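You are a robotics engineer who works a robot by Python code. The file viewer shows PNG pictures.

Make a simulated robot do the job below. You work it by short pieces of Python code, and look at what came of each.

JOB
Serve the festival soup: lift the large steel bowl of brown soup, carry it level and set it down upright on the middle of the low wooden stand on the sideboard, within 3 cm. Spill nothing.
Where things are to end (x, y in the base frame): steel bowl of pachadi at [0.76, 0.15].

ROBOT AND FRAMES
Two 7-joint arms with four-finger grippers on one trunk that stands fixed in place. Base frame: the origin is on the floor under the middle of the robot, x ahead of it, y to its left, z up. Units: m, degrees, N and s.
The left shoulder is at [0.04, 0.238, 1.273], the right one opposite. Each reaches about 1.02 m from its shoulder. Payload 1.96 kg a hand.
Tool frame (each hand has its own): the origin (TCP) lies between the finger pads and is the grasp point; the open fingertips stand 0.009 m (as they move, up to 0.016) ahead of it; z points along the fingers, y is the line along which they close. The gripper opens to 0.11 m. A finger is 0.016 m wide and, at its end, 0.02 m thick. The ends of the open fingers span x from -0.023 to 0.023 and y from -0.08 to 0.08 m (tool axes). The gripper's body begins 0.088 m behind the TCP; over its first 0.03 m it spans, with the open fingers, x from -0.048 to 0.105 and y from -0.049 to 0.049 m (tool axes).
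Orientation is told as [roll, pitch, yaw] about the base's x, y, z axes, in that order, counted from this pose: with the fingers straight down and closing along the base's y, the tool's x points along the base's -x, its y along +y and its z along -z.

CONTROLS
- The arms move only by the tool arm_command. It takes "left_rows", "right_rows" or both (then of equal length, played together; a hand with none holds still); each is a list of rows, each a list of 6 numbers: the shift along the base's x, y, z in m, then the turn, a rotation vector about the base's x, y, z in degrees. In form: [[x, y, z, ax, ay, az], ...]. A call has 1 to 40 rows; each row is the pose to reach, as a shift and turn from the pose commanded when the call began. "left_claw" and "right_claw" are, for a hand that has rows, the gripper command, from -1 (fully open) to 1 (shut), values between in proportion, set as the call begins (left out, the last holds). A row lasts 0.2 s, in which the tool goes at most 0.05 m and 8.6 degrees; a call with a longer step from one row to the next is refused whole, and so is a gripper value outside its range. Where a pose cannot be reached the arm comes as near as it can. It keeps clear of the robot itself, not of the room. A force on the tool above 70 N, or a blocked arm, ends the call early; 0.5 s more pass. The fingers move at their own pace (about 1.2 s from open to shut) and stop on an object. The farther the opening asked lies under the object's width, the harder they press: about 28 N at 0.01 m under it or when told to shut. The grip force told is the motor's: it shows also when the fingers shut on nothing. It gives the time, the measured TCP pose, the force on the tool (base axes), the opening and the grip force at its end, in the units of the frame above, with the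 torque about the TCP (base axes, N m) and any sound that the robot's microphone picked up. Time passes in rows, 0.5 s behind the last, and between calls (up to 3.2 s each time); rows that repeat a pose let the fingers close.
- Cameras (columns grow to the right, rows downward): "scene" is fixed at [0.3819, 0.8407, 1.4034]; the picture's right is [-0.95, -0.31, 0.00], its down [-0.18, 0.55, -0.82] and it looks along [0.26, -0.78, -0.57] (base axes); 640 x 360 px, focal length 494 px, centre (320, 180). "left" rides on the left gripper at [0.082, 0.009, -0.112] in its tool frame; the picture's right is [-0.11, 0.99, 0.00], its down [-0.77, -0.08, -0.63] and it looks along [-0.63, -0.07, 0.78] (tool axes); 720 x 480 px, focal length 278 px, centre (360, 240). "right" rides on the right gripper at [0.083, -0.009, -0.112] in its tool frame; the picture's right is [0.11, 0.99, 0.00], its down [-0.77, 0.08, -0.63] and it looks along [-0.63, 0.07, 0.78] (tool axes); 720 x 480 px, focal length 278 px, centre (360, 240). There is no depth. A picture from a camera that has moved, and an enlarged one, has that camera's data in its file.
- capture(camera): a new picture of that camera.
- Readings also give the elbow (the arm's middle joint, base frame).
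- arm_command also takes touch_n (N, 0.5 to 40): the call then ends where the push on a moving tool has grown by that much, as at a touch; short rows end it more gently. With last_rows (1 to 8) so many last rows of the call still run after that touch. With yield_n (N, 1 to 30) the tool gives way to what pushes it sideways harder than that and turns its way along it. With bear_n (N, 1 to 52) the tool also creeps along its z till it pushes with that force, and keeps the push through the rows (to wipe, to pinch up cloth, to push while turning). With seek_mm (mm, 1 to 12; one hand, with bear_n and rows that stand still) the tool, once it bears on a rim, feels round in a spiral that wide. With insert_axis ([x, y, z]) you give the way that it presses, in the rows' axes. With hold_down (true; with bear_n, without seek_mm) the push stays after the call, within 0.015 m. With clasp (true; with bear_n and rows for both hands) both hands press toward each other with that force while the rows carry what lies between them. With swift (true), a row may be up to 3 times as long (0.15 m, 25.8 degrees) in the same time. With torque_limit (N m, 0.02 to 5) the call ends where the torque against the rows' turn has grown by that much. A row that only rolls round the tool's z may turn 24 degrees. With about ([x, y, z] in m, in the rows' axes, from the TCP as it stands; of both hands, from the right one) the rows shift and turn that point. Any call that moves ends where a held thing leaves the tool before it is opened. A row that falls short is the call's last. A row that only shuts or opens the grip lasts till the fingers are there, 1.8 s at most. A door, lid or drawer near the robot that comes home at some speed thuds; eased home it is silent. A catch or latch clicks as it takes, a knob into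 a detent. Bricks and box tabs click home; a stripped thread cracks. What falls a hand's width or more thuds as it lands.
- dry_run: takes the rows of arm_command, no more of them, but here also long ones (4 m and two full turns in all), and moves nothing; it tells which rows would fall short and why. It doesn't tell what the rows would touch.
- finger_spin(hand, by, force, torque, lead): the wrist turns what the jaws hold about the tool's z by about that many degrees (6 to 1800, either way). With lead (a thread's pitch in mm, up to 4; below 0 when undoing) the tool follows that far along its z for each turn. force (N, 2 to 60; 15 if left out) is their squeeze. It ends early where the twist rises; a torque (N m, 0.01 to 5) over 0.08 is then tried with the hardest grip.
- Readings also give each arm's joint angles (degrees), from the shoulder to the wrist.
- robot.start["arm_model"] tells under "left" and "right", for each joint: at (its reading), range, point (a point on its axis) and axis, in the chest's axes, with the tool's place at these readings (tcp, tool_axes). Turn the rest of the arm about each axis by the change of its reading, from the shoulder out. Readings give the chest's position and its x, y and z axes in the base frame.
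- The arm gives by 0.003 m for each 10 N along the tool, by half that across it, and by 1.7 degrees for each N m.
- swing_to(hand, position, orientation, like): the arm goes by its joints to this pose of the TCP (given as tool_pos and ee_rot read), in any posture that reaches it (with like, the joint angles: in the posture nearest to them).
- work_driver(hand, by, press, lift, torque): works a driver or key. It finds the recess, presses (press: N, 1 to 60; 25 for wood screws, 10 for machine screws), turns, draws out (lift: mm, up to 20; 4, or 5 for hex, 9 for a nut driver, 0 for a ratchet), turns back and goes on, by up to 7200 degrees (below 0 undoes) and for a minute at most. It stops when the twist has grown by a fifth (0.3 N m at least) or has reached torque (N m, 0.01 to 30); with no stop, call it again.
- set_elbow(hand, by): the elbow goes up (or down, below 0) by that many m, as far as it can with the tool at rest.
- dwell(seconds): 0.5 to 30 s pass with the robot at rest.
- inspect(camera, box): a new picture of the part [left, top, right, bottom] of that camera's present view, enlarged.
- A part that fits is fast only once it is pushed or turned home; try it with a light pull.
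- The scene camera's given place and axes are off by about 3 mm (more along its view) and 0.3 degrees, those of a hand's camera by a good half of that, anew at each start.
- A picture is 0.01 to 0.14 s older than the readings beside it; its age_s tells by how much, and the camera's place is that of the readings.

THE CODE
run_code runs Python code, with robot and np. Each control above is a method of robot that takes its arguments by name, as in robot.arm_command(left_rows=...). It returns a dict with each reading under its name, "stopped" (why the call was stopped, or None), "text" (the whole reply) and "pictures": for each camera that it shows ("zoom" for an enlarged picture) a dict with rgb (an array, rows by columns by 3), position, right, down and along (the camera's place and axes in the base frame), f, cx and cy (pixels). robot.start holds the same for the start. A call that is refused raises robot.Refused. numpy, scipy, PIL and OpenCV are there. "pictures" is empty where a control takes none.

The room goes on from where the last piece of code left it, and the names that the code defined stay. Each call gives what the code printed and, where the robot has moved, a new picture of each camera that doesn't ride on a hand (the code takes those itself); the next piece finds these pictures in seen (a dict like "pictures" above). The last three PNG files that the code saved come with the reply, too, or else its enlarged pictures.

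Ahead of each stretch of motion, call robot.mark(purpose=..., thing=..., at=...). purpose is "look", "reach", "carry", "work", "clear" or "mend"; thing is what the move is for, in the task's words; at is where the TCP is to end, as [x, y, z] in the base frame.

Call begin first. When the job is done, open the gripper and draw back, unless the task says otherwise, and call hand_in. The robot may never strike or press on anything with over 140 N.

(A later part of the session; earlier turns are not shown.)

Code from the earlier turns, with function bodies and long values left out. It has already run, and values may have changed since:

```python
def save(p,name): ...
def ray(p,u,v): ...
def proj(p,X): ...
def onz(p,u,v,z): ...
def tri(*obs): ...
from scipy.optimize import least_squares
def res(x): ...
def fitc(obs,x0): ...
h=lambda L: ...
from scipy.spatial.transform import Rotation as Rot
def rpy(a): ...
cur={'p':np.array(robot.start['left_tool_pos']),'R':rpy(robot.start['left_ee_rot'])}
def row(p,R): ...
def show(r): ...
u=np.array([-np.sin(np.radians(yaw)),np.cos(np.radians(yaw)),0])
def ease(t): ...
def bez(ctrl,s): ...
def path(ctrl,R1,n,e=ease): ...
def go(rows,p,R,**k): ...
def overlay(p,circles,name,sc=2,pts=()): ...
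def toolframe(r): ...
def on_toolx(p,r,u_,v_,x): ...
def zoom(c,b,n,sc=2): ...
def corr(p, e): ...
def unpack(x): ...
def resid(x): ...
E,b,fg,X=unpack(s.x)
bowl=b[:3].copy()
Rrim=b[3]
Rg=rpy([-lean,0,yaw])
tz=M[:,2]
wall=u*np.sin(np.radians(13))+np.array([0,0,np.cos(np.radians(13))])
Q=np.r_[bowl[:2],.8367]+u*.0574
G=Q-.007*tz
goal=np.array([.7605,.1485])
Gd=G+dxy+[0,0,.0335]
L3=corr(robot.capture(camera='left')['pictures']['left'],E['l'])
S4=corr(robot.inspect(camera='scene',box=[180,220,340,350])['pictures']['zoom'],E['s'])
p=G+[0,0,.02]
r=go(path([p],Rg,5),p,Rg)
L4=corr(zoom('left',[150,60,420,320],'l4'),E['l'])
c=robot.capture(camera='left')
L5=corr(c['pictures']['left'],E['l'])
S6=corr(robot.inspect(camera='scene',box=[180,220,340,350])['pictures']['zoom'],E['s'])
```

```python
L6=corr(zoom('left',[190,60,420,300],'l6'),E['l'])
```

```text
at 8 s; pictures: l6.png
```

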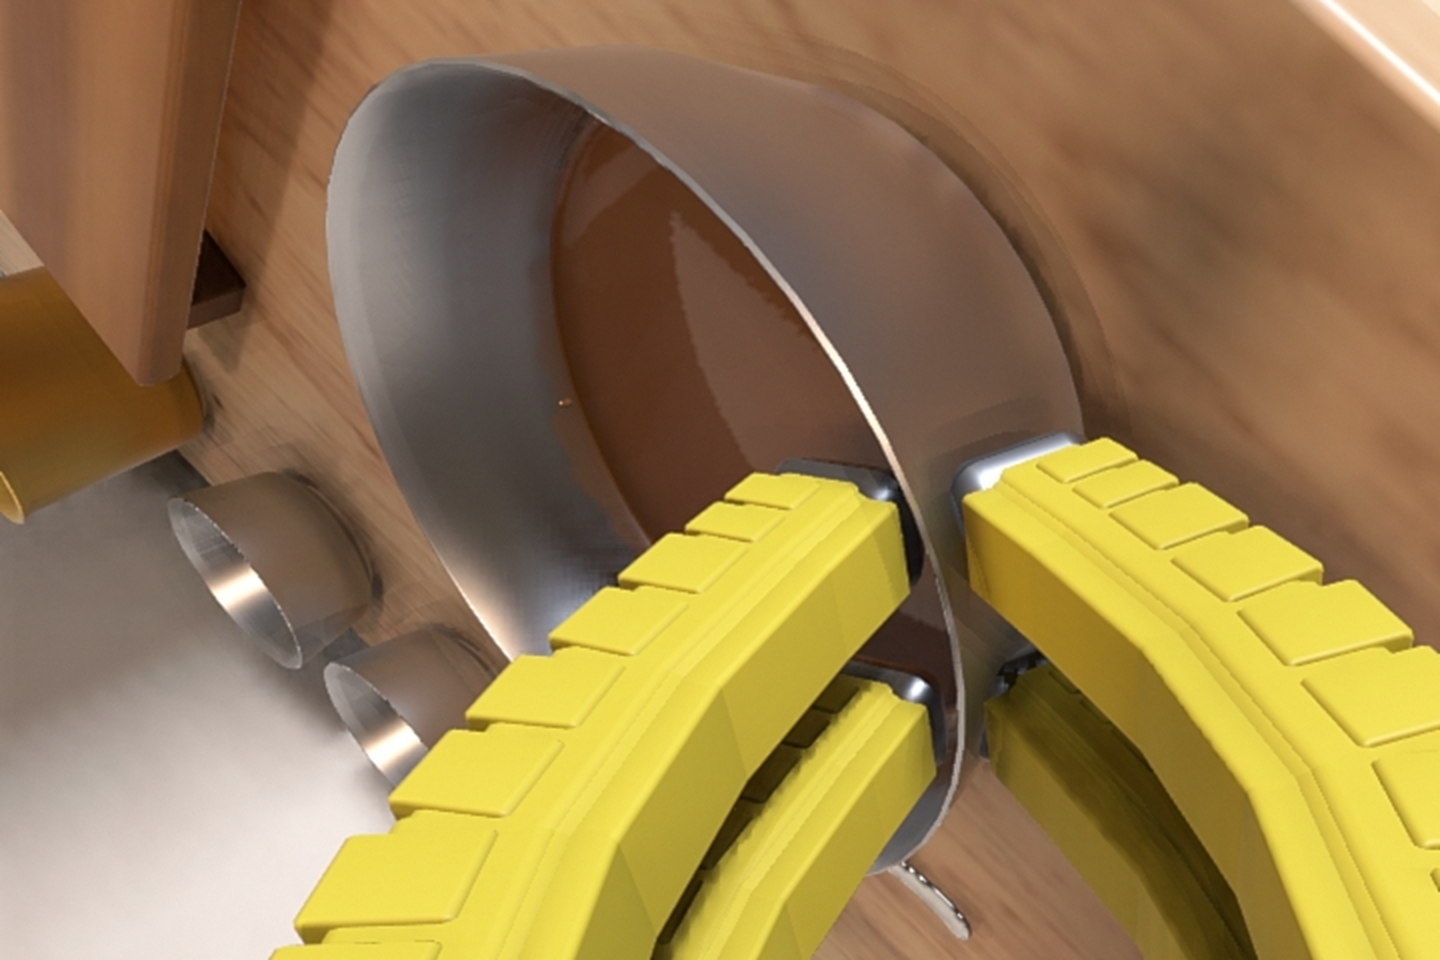

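```python
def fitrim(obs,c0,tilt=True):
    def res(x):
        nrm=np.array([x[3],x[4],1.]) if tilt else np.array([0,0,1.]);nrm/=np.linalg.norm(nrm)
        e1=np.cross([0,1,0],nrm);e1/=np.linalg.norm(e1);e2=np.cross(nrm,e1)
        a=np.linspace(0,2*np.pi,721);Cc=x[:3]+Rrim*(np.outer(np.cos(a),e1)+np.outer(np.sin(a),e2))
        out=[]
        for p,pp in obs:
            q=proj(p,Cc);dist=np.linalg.norm(x[:3]-p['position'])
            for uv in pp:
                i=np.argmin(np.linalg.norm(q[:-1]-uv,axis=1));t=q[i+1]-q[i];t/=np.linalg.norm(t)
                d=np.array(uv)-q[i];out.append((d[0]*t[1]-d[1]*t[0])*dist/p['f'])
        return np.r_[out,1e-6*x[3:]]
    s=least_squares(res,np.r_[c0,0,0],x_scale=[.001]*3+[.01]*2,diff_step=None)
    return s.x[:3],np.degrees(s.x[3:]),np.round(s.fun*1000,1)
rim6=h([(328,220),(340,140),(385,78),(450,60),(520,72),(600,112),(680,172),(760,255),(830,345),(890,450),(935,560),(960,680),(955,790),(915,855),(500,650),(440,555),(385,445),(345,330)])
sr6=h([(328,330),(345,272),(400,210),(480,162),(600,135),(680,146),(345,405),(400,455),(470,484),(520,493)])
print(fitrim([(L6,rim6),(S6,sr6)],bowl))
print(fitrim([(L6,rim6),(S6,sr6)],bowl,False))
print(fitrim([(L6,rim6)],bowl))
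rim4=h([(430,200),(440,125),(485,68),(540,50),(620,68),(700,115),(790,195),(870,285),(940,400),(990,520),(1014,650),(1000,745),(955,795),(900,808),(800,780),(700,715),(495,440),(450,320)])
print('just after the opening',fitrim([(L4,rim4)],bowl))
print(bowl)
```

```text
(array([0.6522, 0.3804, 0.8632]), array([0.514 , 0.1783]), array([-0.4, -0.4, -0.4, -0.1, -0.1, -0. , -0.1, -0. , -0.3, -0.1,  0.2,  0.7,  0.4,  0.3, -1.1, -0.4, -0.1, -0.1, -0.4, -0.1,  1. ,  0.9,  0.2,
        0.9, -1. , -0.1, -0.1, -0.5,  0. ,  0. ]))
(array([0.6523, 0.3805, 0.8633]), array([0., 0.]), array([-0.5, -0.7, -0.7, -0.2,  0. ,  0.3,  0.2,  0.3,  0.1,  0.2,  0.4,  0.7,  0.4,  0.4, -0.5,  0. ,  0.2,  0. , -0.1,  0.4,  1.5,  1.3,  0.3,
        0.8, -1. , -0.3, -0.3, -0.6,  0. ,  0. ]))
(array([0.6524, 0.3801, 0.8634]), array([ 0.083 , -0.0034]), array([-0.1, -0.2, -0.2,  0.1,  0.1,  0.2,  0. ,  0. , -0.3, -0.2, -0.1,  0.3, -0. ,  0. , -0.5,  0.1,  0.4,  0.3,  0. , -0. ]))
just after the opening (array([0.6528, 0.3795, 0.8632]), array([0.1768, 0.1294]), array([ 0.1, -0.2,  0.1, -0.3, -0. ,  0.2,  0.4, -0.3, -0.1, -0. ,  0.1, -0.1,  0.1,  0.1,  0.1, -0.4, -0. ,  0.3,  0. ,  0. ]))
[0.6516 0.3822 0.8629]
at 8 s; pictures: none, as the robot has not moved
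```

```python
bowl=np.array([.6523,.3804,.863])
Q=np.r_[bowl[:2],.8367]+u*.0574
G=Q-.007*tz
robot.mark(purpose='mend',thing='steel bowl of soup',at=[float(v) for v in G])
r=go([[0]*6],cur['p'],Rg,left_claw=0.49)
if r['left_gripper_width']>.02:
    r=go(path([G],Rg,4),G,Rg,left_claw=0.49)
    if r['stopped'] is None and np.linalg.norm(r['left_wrist_force'])<3:
        r=go([[0]*6],G,Rg,left_claw=1.0)
L7=corr(zoom('left',[150,60,420,320],'l7'),E['l'])
```

```text
{'stopped': None, 'time_s': 9.2, 'left_tool_pos': [0.6091, 0.4252, 0.8639], 'left_ee_rot': [-37.1, -0.2, 44.8], 'left_wrist_force': [0.4, -0.7, -0.9], 'left_mean force': [-0.25, 0.39, -0.23], 'left_torque': [-0.02, 0.0, 0.01], 'left_gripper_width': 0.0293, 'left_gripper_force': 3.4, 'left_joint angles': [35.3, 63.1, -48.1, 92.4, 100.9, -56.6, 74.1], 'left_elbow': [0.1864, 0.6212, 1.1078], "left joints allow a turn about the tool's z of": [250.0, -100.0]}
{'stopped': None, 'time_s': 10.5, 'left_tool_pos': [0.6084, 0.4243, 0.8421], 'left_ee_rot': [-37.2, -0.1, 44.8], 'left_wrist_force': [0.3, -0.4, 1.4], 'left_torque': [0.02, 0.02, 0.0], 'left_gripper_width': 0.0293, 'left_gripper_force': 4.5, 'left_joint angles': [34.1, 61.9, -48.2, 90.7, 100.2, -55.1, 72.2], 'left_elbow': [0.1877, 0.6168, 1.0933], "left joints allow a turn about the tool's z of": [240.0, -100.0]}
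{'stopped': None, 'time_s': 11.9, 'left_tool_pos': [0.6092, 0.4253, 0.8418], 'left_ee_rot': [-36.8, -0.2, 44.9], 'left_wrist_force': [0.2, -0.2, 0.5], 'left_mean force': [-0.26, 0.07, 0.06], 'left_torque': [0.12, 0.08, 0.02], 'left_gripper_width': 0.0036, 'left_gripper_force': 25.9, 'left_joint angles': [34.3, 61.8, -48.4, 90.7, 100.0, -55.4, 72.6], 'left_elbow': [0.1865, 0.618, 1.0945], "left joints allow a turn about the tool's z of": [240.0, -100.0]}
at 12 s; pictures: scene, l7.png
```

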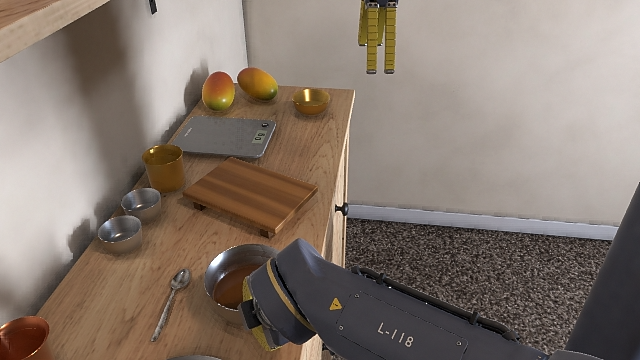

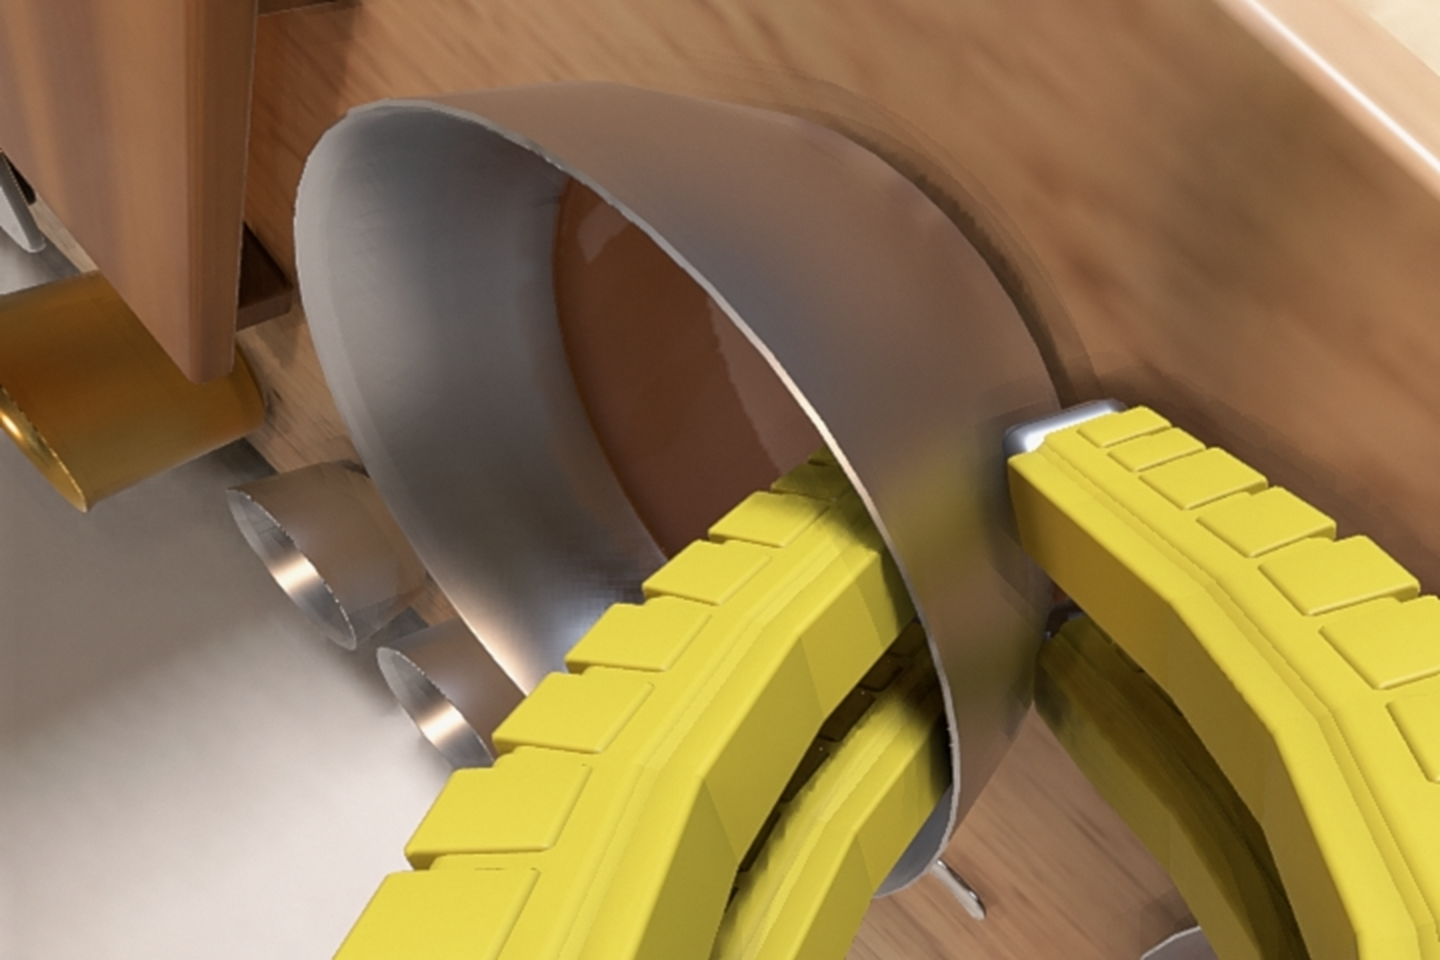

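```python
Gd=G+np.r_[goal-bowl[:2],.0335]
robot.mark(purpose='carry',thing='steel bowl of soup',at=[float(v) for v in Gd])
p=G+[0,0,.015]
r=go(path([p],Rg,4),p,Rg,left_claw=1.0)
L8=corr(zoom('left',[150,60,420,320],'l8'),E['l'])
S8=corr(zoom('scene',[180,210,340,340],'s8'),E['s'])
```

```text
{'stopped': None, 'time_s': 13.0, 'left_tool_pos': [0.6104, 0.4238, 0.8587], 'left_ee_rot': [-36.8, -0.1, 44.9], 'left_wrist_force': [-0.2, 0.4, -3.8], 'left_torque': [0.1, 0.14, 0.0], 'left_gripper_width': 0.0033, 'left_gripper_force': 25.6, 'left_joint angles': [35.4, 62.7, -48.4, 92.2, 100.4, -56.7, 74.5], 'left_elbow': [0.1899, 0.6213, 1.102], "left joints allow a turn about the tool's z of": [250.0, -100.0]}
at 13 s; pictures: scene, l8.png, s8.png
```

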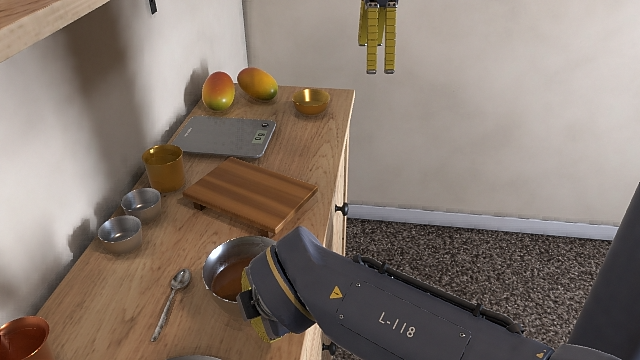

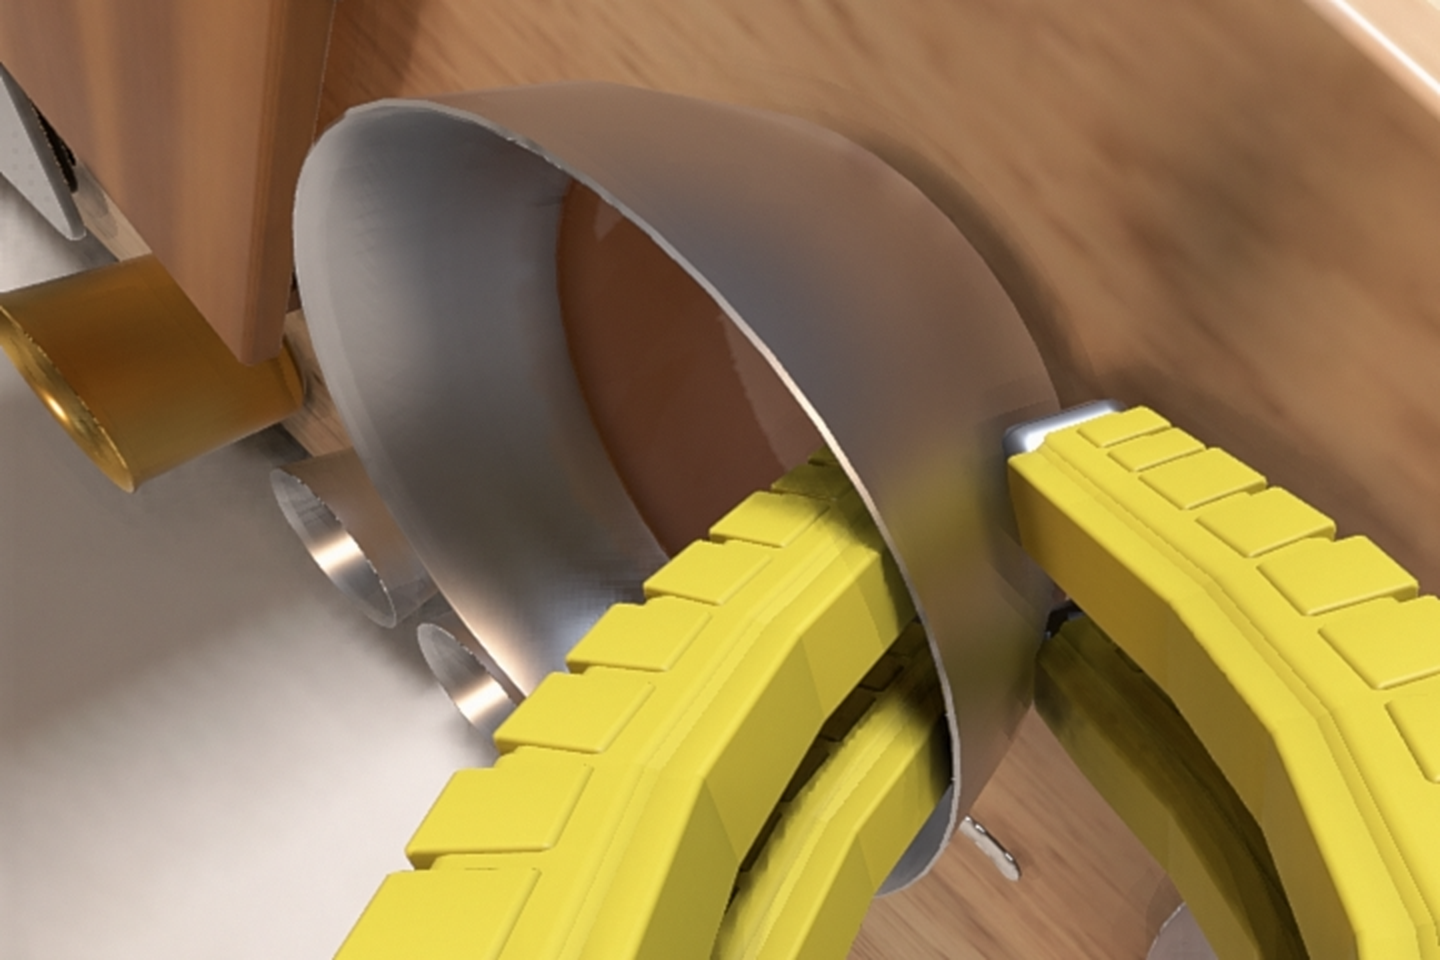

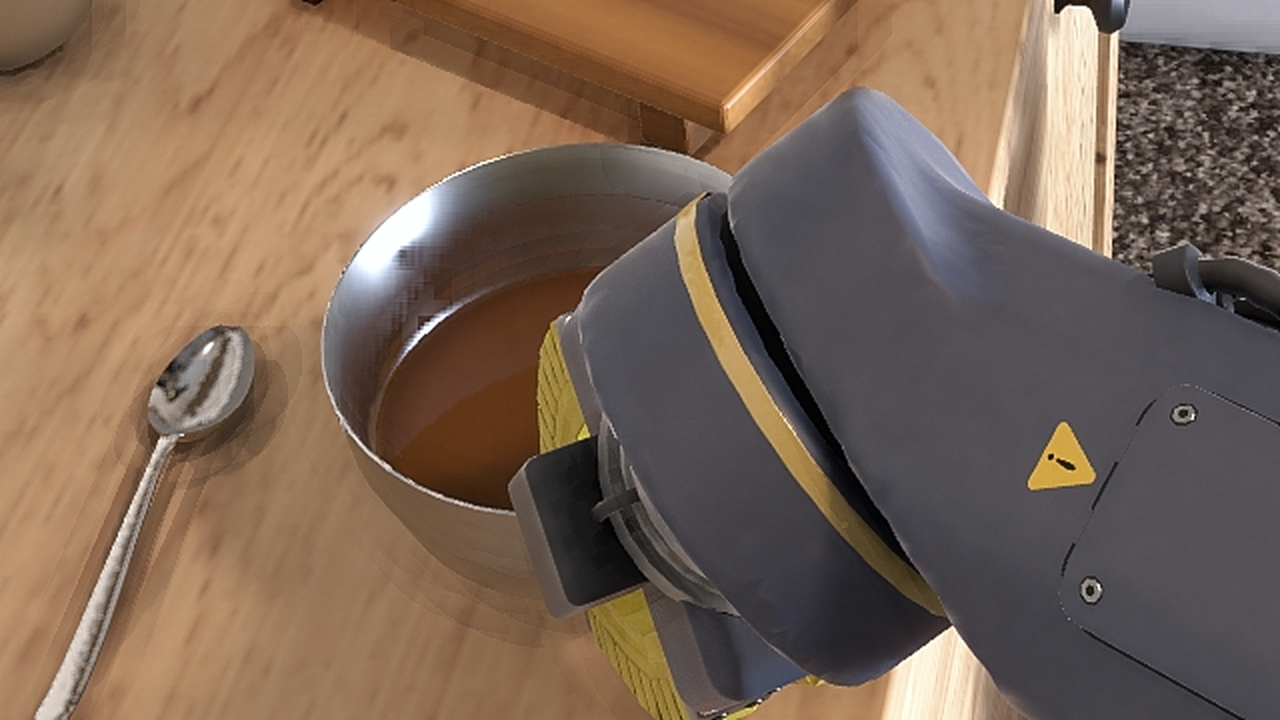

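```python
rim8=h([(293,230),(305,160),(345,113),(400,99),(470,113),(560,163),(650,230),(740,318),(820,420),(885,535),(935,650),(958,770),(945,845),(905,886),(520,690),(440,595),(370,480),(315,350)])
sr8=h([(321,350),(335,285),(390,218),(480,167),(600,143),(690,156),(340,415),(390,465),(450,498),(505,511)])
cb,tl,rs_=fitrim([(L8,rim8),(S8,sr8)],bowl+[0,0,.016]);print(cb,tl,rs_)
print(fitrim([(L8,rim8)],bowl+[0,0,.016]))
```

```text
[0.6506 0.3815 0.8808] [-1.5949  1.9416] [-0.2 -0.1  0.  -0.2 -0.2  0.4  0.  -0.3 -0.3  0.4  0.3  0.3  0.4  0.7 -0.3 -0.8 -0.6 -0.3 -0.4 -0.2  0.8  1.3  0.7  0.5 -0.4  0.4 -0.3 -0.5 -0.
  0. ]
(array([0.6512, 0.3811, 0.8807]), array([-1.9894,  2.0007]), array([ 0.1,  0.1,  0. , -0.2, -0.2,  0.4,  0.1, -0.2, -0.3,  0.3,  0.1, -0.1, -0.2,  0.2,  0.2, -0.3, -0.1,  0.1, -0. ,  0. ]))
at 13 s; pictures: none, as the robot has not moved
```

```python
t,Mm=toolframe(r)
nb=np.array([np.radians(-1.8),np.radians(1.95),1]);nb/=np.linalg.norm(nb)
dR=Rot.from_rotvec(np.cross(nb,[0,0,1]))
cb=np.array([.6509,.3813,.8807])
c_tool=Mm.T@(cb-t)
Rc=dR*Rg
off=dR.apply(cb-t)
Gd=np.r_[goal,.8338+.0625]-off
hov=Gd+[0,0,.010]
print(Rc.as_euler('xyz',degrees=True),Gd)
p0=cur['p'].copy();d=hov-p0
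rows=path([p0+[0,0,.05],p0+d*[.3,.3,0]+[0,0,.045],p0+d*[.85,.85,0]+[0,0,.04],hov+[0,0,.012],hov],Rc,17)
a=np.array(rows)
# clearance of the bowl's bottom over the stand's top, against the bowl centre's distance to the stand's near edge
Cc,Dc=X[2][:2],X[3][:2];e=(Dc-Cc)/np.linalg.norm(Dc-Cc);nn=np.array([-e[1],e[0]])
for q in a: 
    c=p0+q[:3]+off;print(np.round(c,3),'edge',round(float((c[:2]-Cc)@nn),3),'clear',round(float(c[2]-.0625-.8338),3))
print(robot.dry_run(left_rows=rows)['text'])
```

```text
[-34.3512  -0.1059  44.9976] [0.7194 0.1917 0.877 ]
[0.65  0.381 0.879] edge 0.132 clear -0.017
[0.651 0.379 0.887] edge 0.131 clear -0.009
[0.653 0.373 0.897] edge 0.126 clear 0.001
[0.659 0.361 0.906] edge 0.115 clear 0.01
[0.667 0.345 0.912] edge 0.101 clear 0.015
[0.676 0.326 0.915] edge 0.084 clear 0.019
[0.686 0.305 0.917] edge 0.065 clear 0.021
[0.697 0.283 0.918] edge 0.046 clear 0.022
[0.707 0.261 0.918] edge 0.026 clear 0.022
[0.718 0.239 0.918] edge 0.007 clear 0.022
[0.728 0.218 0.918] edge -0.011 clear 0.021
[0.737 0.198 0.917] edge -0.029 clear 0.021
[0.745 0.181 0.916] edge -0.044 clear 0.02
[0.752 0.167 0.914] edge -0.056 clear 0.018
[0.757 0.156 0.912] edge -0.066 clear 0.016
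[0.76  0.149 0.909] edge -0.072 clear 0.013
[0.76  0.148 0.906] edge -0.072 clear 0.01
every row is in reach
at 13 s; pictures: scene
```

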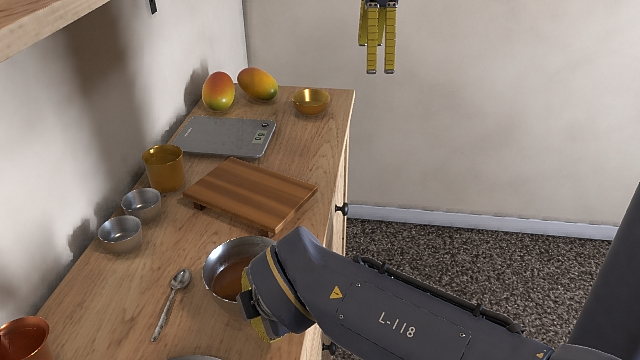

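```python
robot.mark(purpose='carry',thing='steel bowl of soup',at=[float(v) for v in Gd])
r=go(rows,hov,Rc,left_claw=1.0)
t,Mm=toolframe(r);cpred=t+Mm@c_tool;print(cpred)
L9=corr(robot.capture(camera='left')['pictures']['left'],E['l']);overlay(L9,[(cpred,Rrim)],'l9.png',pts=list(X[:4]))
S9=corr(robot.inspect(camera='scene',box=[170,120,340,250])['pictures']['zoom'],E['s']);overlay(S9,[(cpred,Rrim)],'s9.png',pts=list(X[:4]))
R9=corr(robot.inspect(camera='right',box=[290,170,490,330])['pictures']['zoom'],E['r']);overlay(R9,[(cpred,Rrim)],'r9.png',pts=list(X[:4]))
```

```text
{'stopped': None, 'time_s': 16.8, 'left_tool_pos': [0.7208, 0.1921, 0.8887], 'left_ee_rot': [-34.5, 0.0, 44.9], 'left_wrist_force': [0.0, -0.7, -2.5], 'left_torque': [0.14, 0.15, -0.02], 'left_gripper_width': 0.0033, 'left_gripper_force': 25.3, 'left_joint angles': [52.8, 36.8, -57.8, 86.4, 83.6, -71.4, 103.9], 'left_elbow': [0.3466, 0.4802, 1.0627], "left joints allow a turn about the tool's z of": [270.0, -70.0]}
[0.7619 0.149  0.9083]
at 17 s; pictures: scene, l9.png, s9.png, r9.png
```

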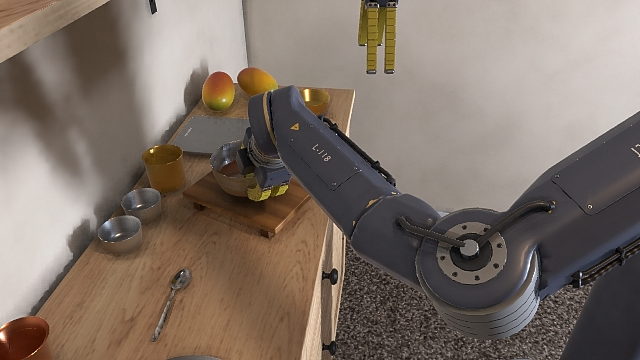

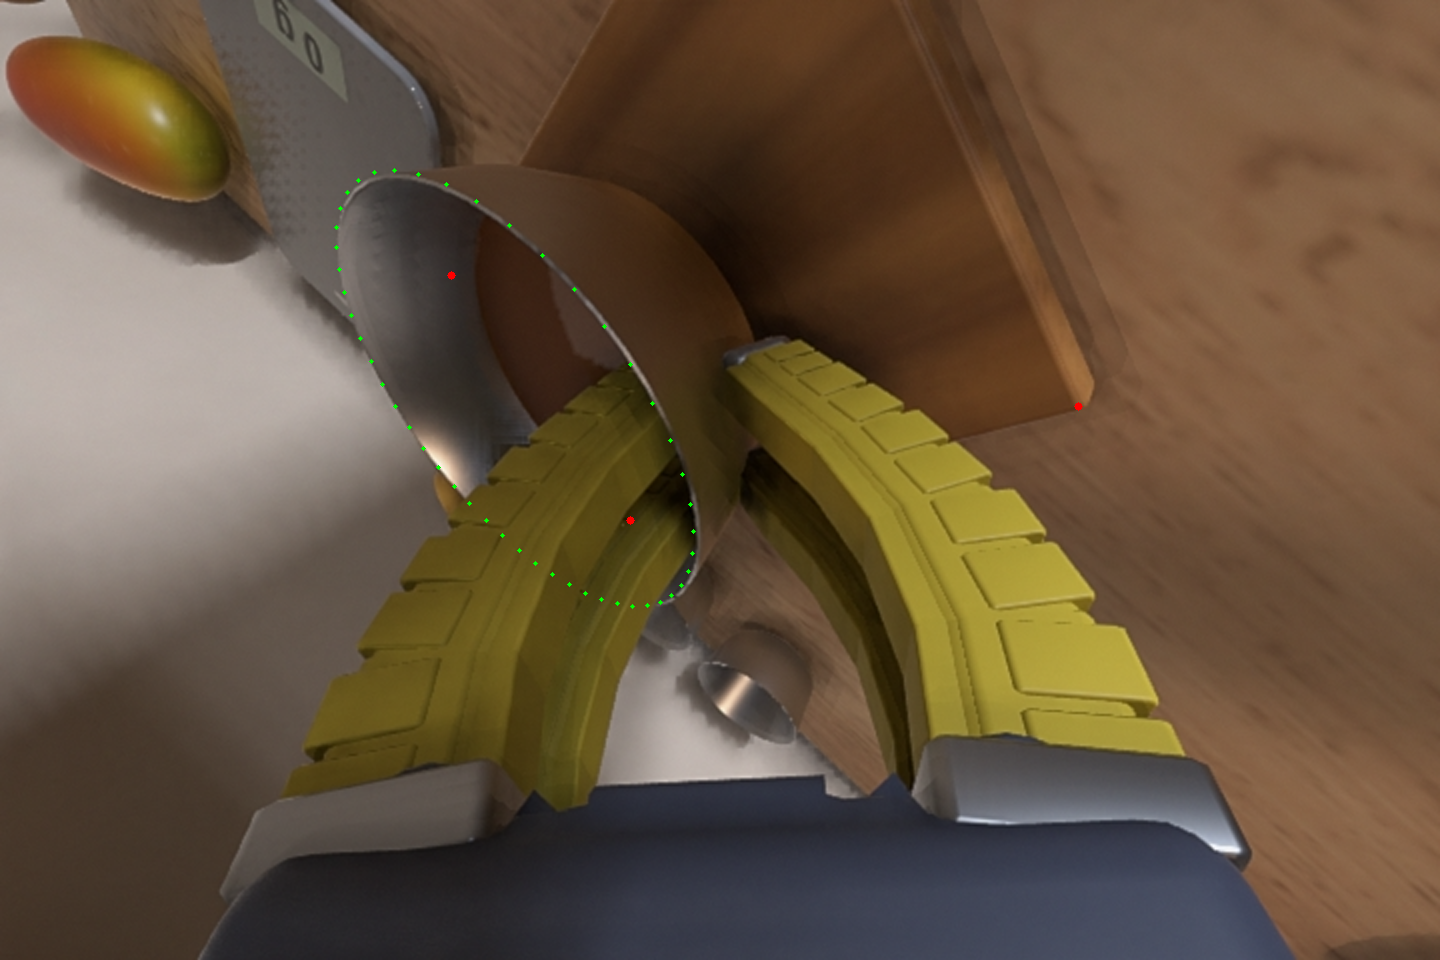

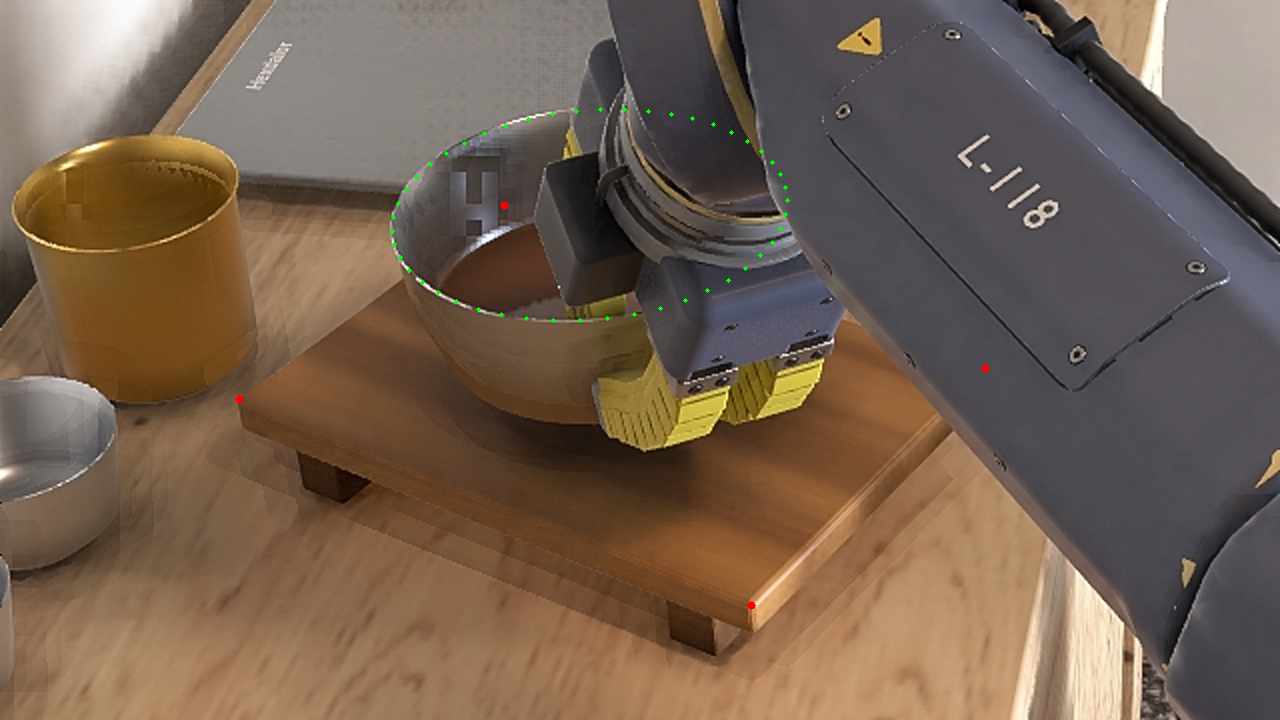

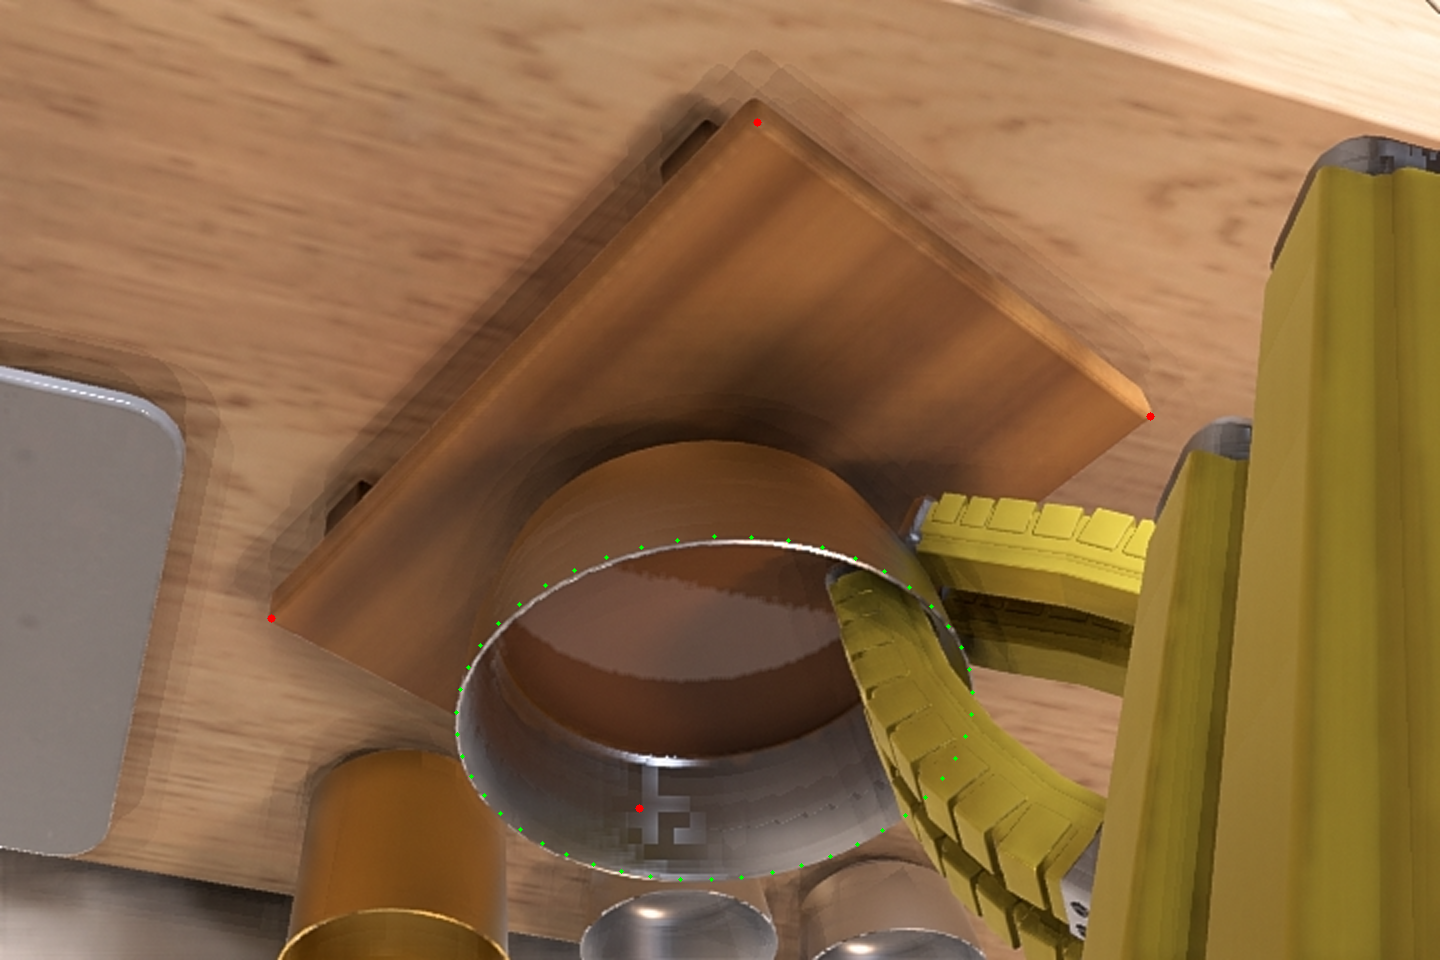

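```python
p=hov+[-.001,0,-.015]
r=go(path([p],Rc,7,e=lambda t:1-(1-t)**1.5),p,Rc,left_claw=1.0,touch_n=3.0)
t,Mm=toolframe(r);cpred=t+Mm@c_tool;print(cpred)
```

```text
{'stopped': "stopped in row 6 (left hand): the force on the tool changed by as much as was asked; the commanded pose now lies on the row's line, as far along as the tool got", 'time_s': 18.4, 'left_tool_pos': [0.7196, 0.1923, 0.8798], 'left_ee_rot': [-34.4, -0.1, 45.1], 'left_wrist_force': [-0.4, 0.4, -2.2], 'left_torque': [0.1, 0.13, 0.05], 'left_gripper_width': 0.0033, 'left_gripper_force': 25.8, 'left_joint angles': [52.1, 36.6, -57.8, 85.8, 82.8, -70.5, 103.2], 'left_elbow': [0.3431, 0.4814, 1.0592], "left joints allow a turn about the tool's z of": [270.0, -70.0]}
[0.7609 0.1493 0.8993]
at 18 s; pictures: scene
```

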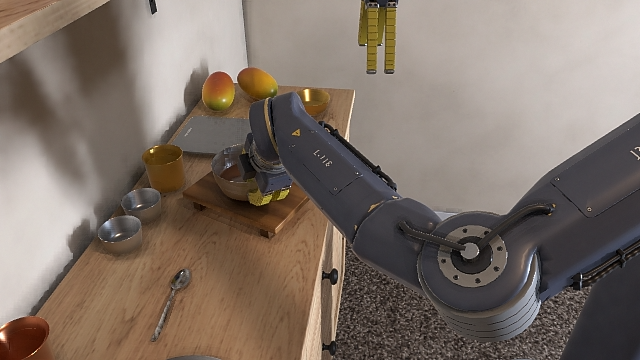

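```python
cur['R']=Rc
p=cur['p']+[0,0,-.0025]
r=go([[0,0,-.0013,0,0,0]]+[[0,0,-.0025,0,0,0]]*3,p,Rc,left_claw=1.0)
t,Mm=toolframe(r);cpred=t+Mm@c_tool;print(cpred)
```

```text
{'stopped': None, 'time_s': 19.3, 'left_tool_pos': [0.7191, 0.1927, 0.8777], 'left_ee_rot': [-34.6, -0.2, 45.0], 'left_wrist_force': [-1.3, 0.1, 0.8], 'left_mean force': [-1.11, 0.78, 0.57], 'left_torque': [0.11, 0.08, -0.01], 'left_gripper_width': 0.0035, 'left_gripper_force': 26.0, 'left_joint angles': [51.9, 36.6, -57.8, 85.8, 82.7, -70.3, 103.0], 'left_elbow': [0.3426, 0.4792, 1.0589], "left joints allow a turn about the tool's z of": [270.0, -70.0]}
[0.7602 0.1497 0.8974]
at 19 s; pictures: scene
```

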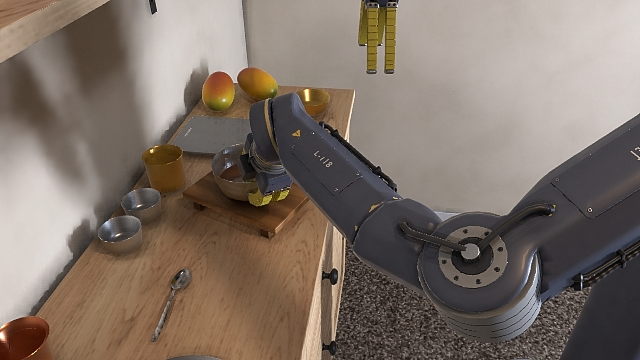

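```python
end=np.array([.60,.32,1.03])
robot.mark(purpose='clear',thing='steel bowl of soup',at=[float(v) for v in end])
r=go([[0]*6],cur['p'],Rc,left_claw=0.49)
if r['left_gripper_width']>.024:
    p0=cur['p'].copy()
    rows=path([p0+wall*.07,p0+wall*.12,end],Rc,9)
    print(np.array(rows)[:4])
    r=go(rows,end,Rc,left_claw=-1.0)
S10=corr(zoom('scene',[170,120,340,250],'s10'),E['s'])
R10=corr(zoom('right',[290,170,490,330],'r10'),E['r'])
L10=corr(robot.capture(camera='left')['pictures']['left'],E['l']);overlay(L10,[([*goal,.8963],Rrim)],'l10.png',pts=list(X[:4]))
```

```text
{'stopped': None, 'time_s': 21.6, 'left_tool_pos': [0.7192, 0.1922, 0.8777], 'left_ee_rot': [-34.5, -0.1, 45.0], 'left_wrist_force': [-0.3, 0.2, 0.3], 'left_mean force': [0.22, 0.06, -0.33], 'left_torque': [-0.04, -0.04, -0.01], 'left_gripper_width': 0.0292, 'left_gripper_force': 4.5, 'left_joint angles': [51.9, 36.6, -57.8, 85.8, 82.7, -70.2, 103.0], 'left_elbow': [0.3435, 0.4798, 1.0585], "left joints allow a turn about the tool's z of": [270.0, -70.0]}
[[-0.0014  0.0014  0.0084  0.      0.      0.    ]
 [-0.0054  0.0054  0.0307  0.      0.      0.    ]
 [-0.0136  0.0139  0.0619  0.      0.      0.    ]
 [-0.0297  0.0309  0.0936  0.      0.      0.    ]]
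{'stopped': None, 'time_s': 23.8, 'left_tool_pos': [0.5998, 0.3197, 1.0277], 'left_ee_rot': [-34.6, -0.2, 45.2], 'left_wrist_force': [0.1, -0.1, 0.0], 'left_torque': [-0.01, -0.02, 0.03], 'left_gripper_width': 0.1099, 'left_gripper_force': 0.1, 'left_joint angles': [55.6, 62.7, -53.5, 112.0, 100.5, -77.5, 110.2], 'left_elbow': [0.2393, 0.6177, 1.164], "left joints allow a turn about the tool's z of": [280.0, -60.0]}
at 24 s; pictures: scene, s10.png, r10.png, l10.png
```

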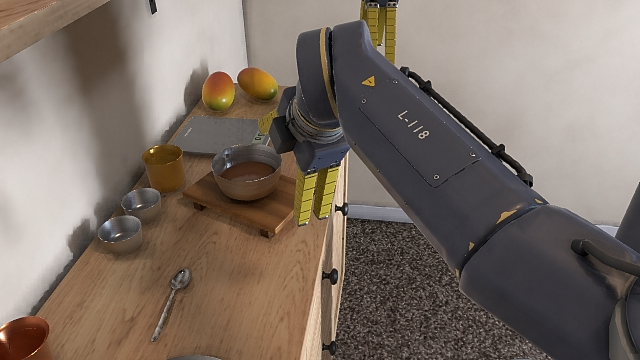

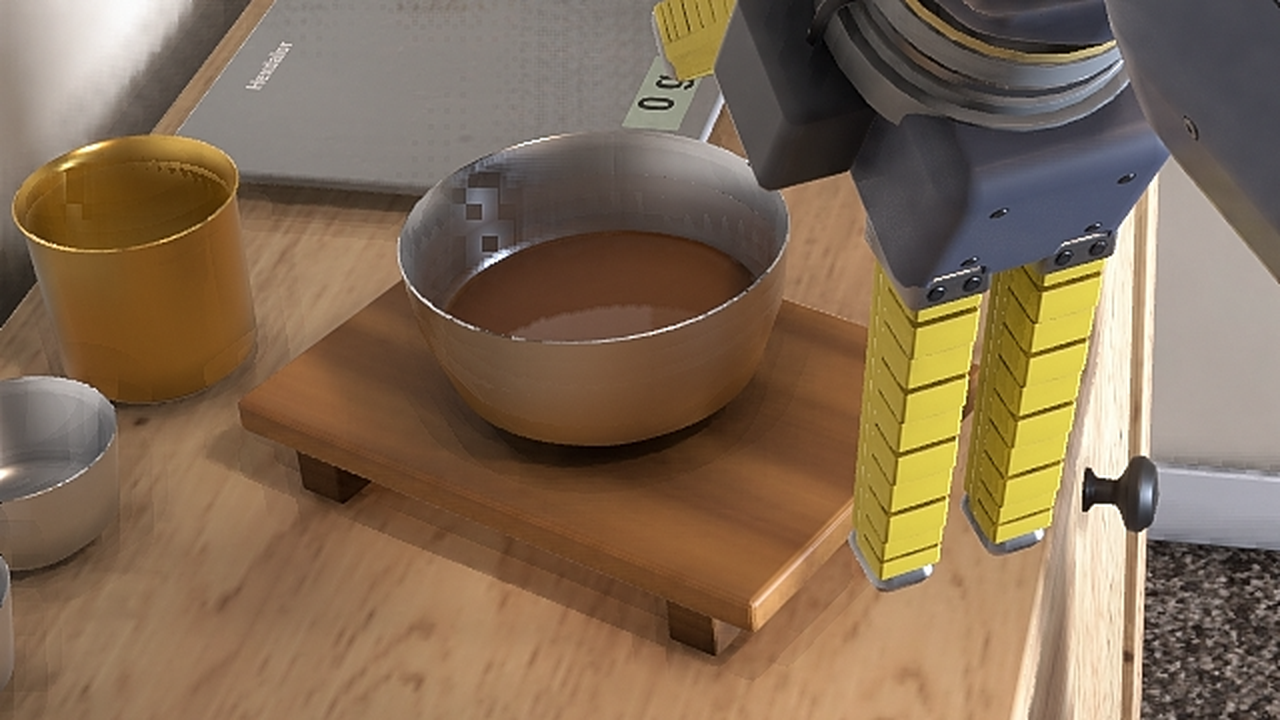

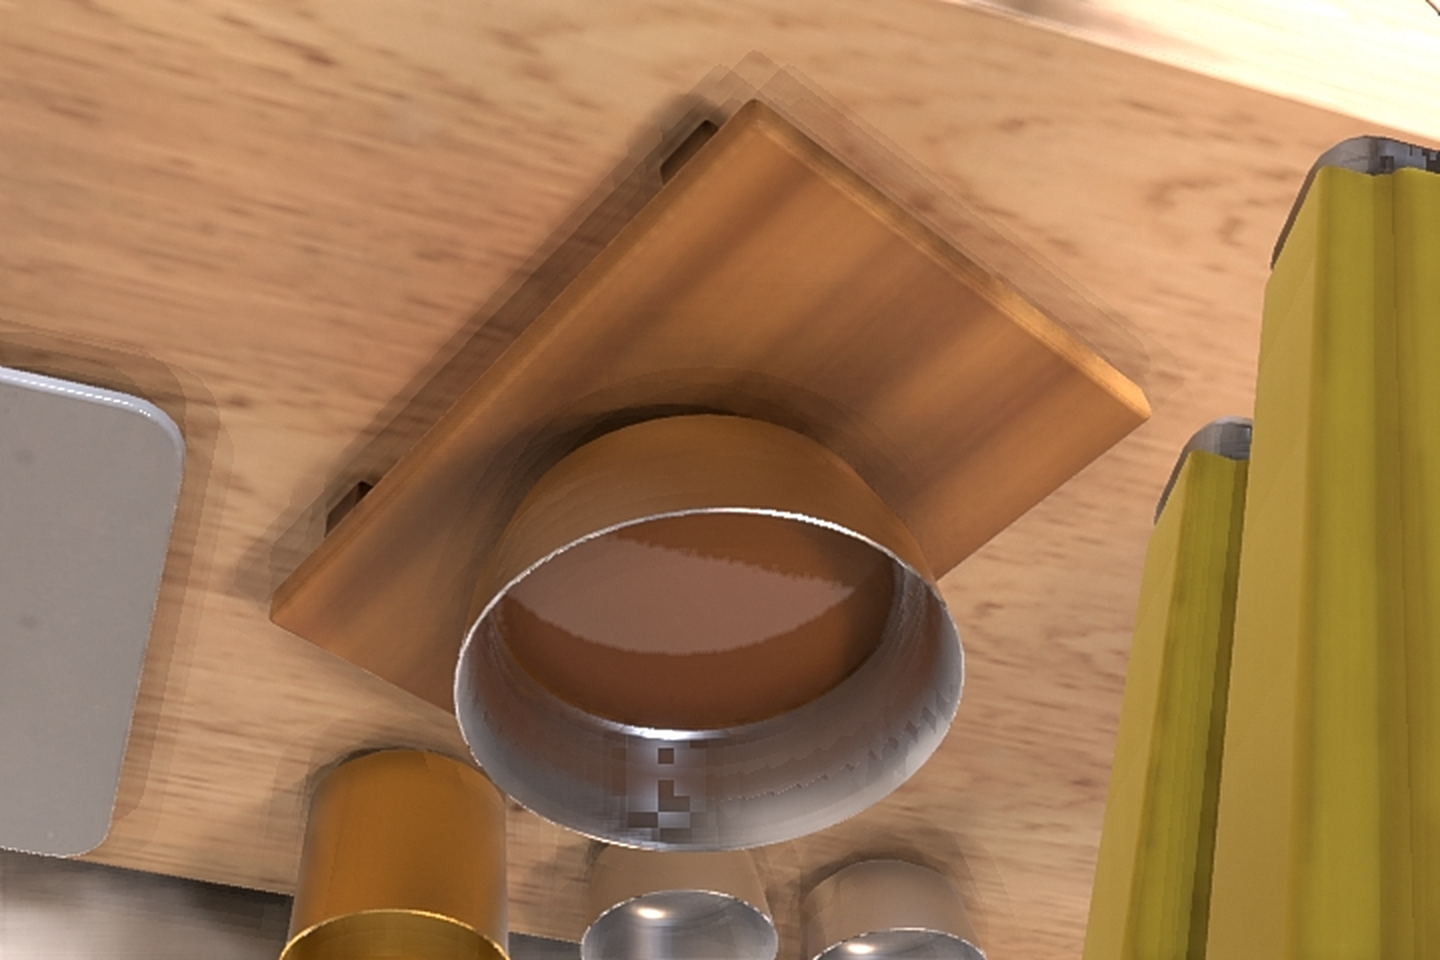

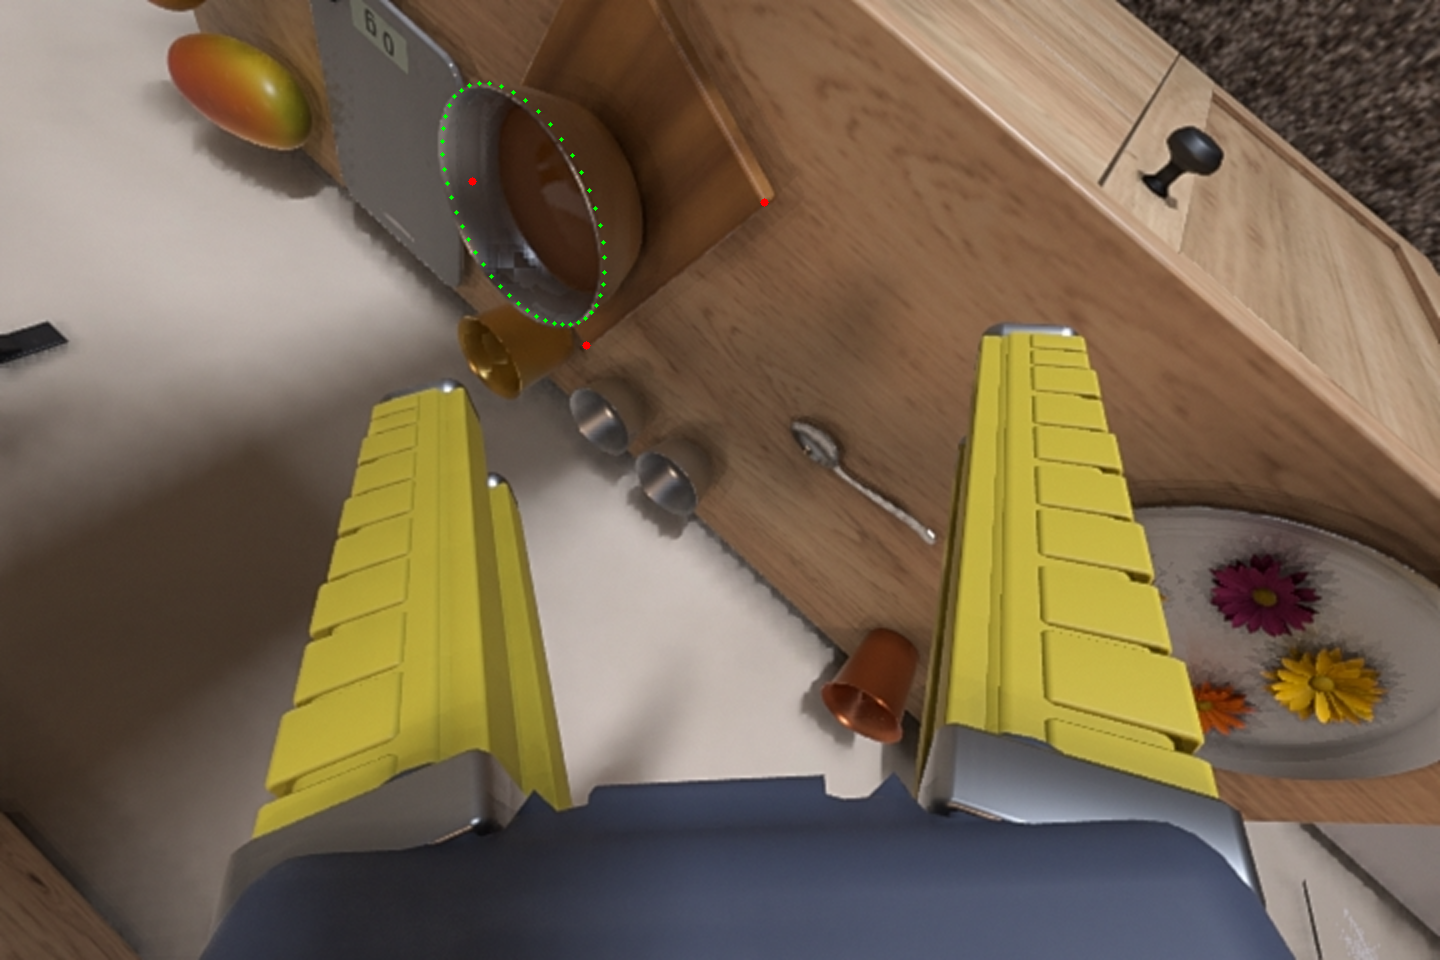

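```python
a_=h([(398,250),(415,205),(470,162),(550,135),(630,129),(710,144),(780,195),(790,225),(770,270),(710,312),(640,337),(560,343),(480,332),(420,298)])
b_=h([(454,690),(475,620),(540,560),(630,521),(730,507),(820,520),(900,558),(950,610),(964,665),(935,740),(860,805),(770,843),(680,852),(580,833),(500,785)])
cf,tl,rs_=fitrim([(S10,a_),(R10,b_)],[*goal,.8963]);print(cf,tl,'off target',np.linalg.norm(cf[:2]-[.76,.15]),'off middle',np.linalg.norm(cf[:2]-X[:4].mean(0)[:2]))
print(fitc([(S10,h([(452,300),(490,265),(550,238),(620,230),(700,243),(750,272)])),(R10,h([(500,620),(540,680),(600,715),(680,729),(780,712),(860,665),(893,600)]))],[.76,.15,.86,.056])[0],'freeboard at start',b[2]-b[4])
_=zoom('scene',[130,215,330,360],'old')
```

```text
[0.7617 0.1481 0.899 ] [-0.167  0.418] off target 0.0025701995161454376 off middle 0.0014017798703428864
[0.7618 0.1479 0.8633 0.0552] freeboard at start 0.03731372916388831
at 24 s; pictures: old.png
```

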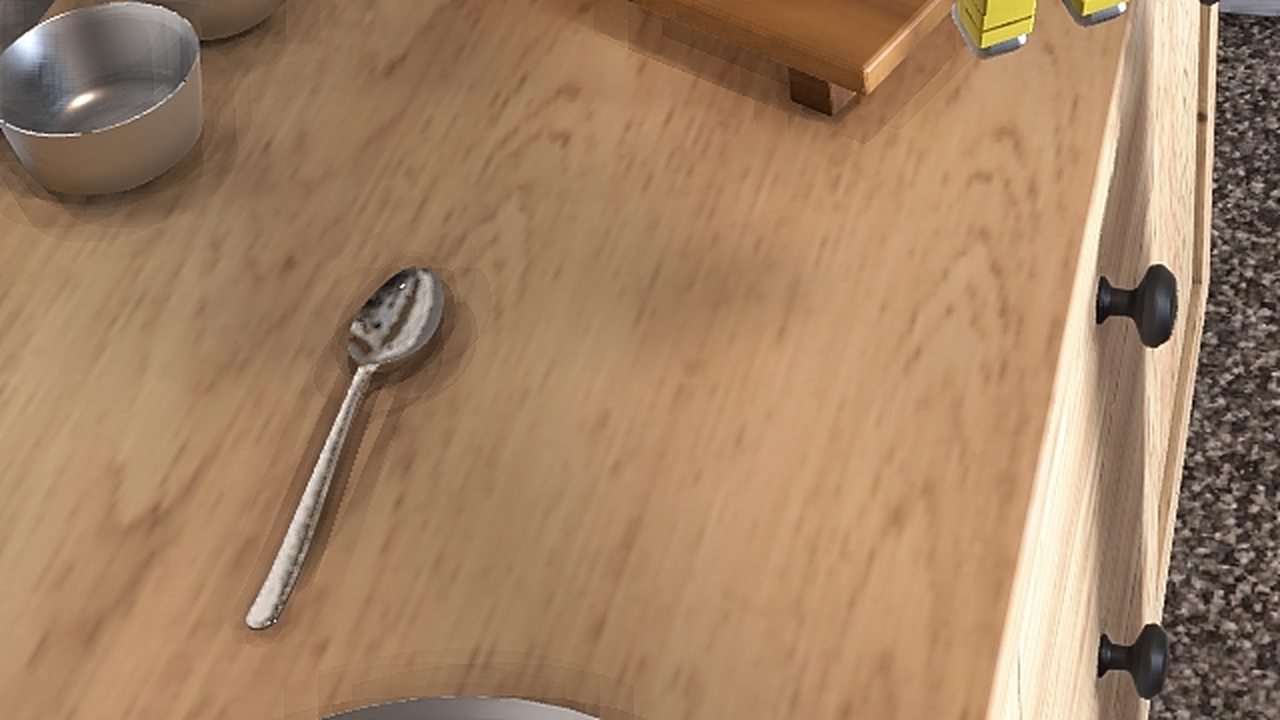

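Request:
hand_in()

```text
Handed in.
```

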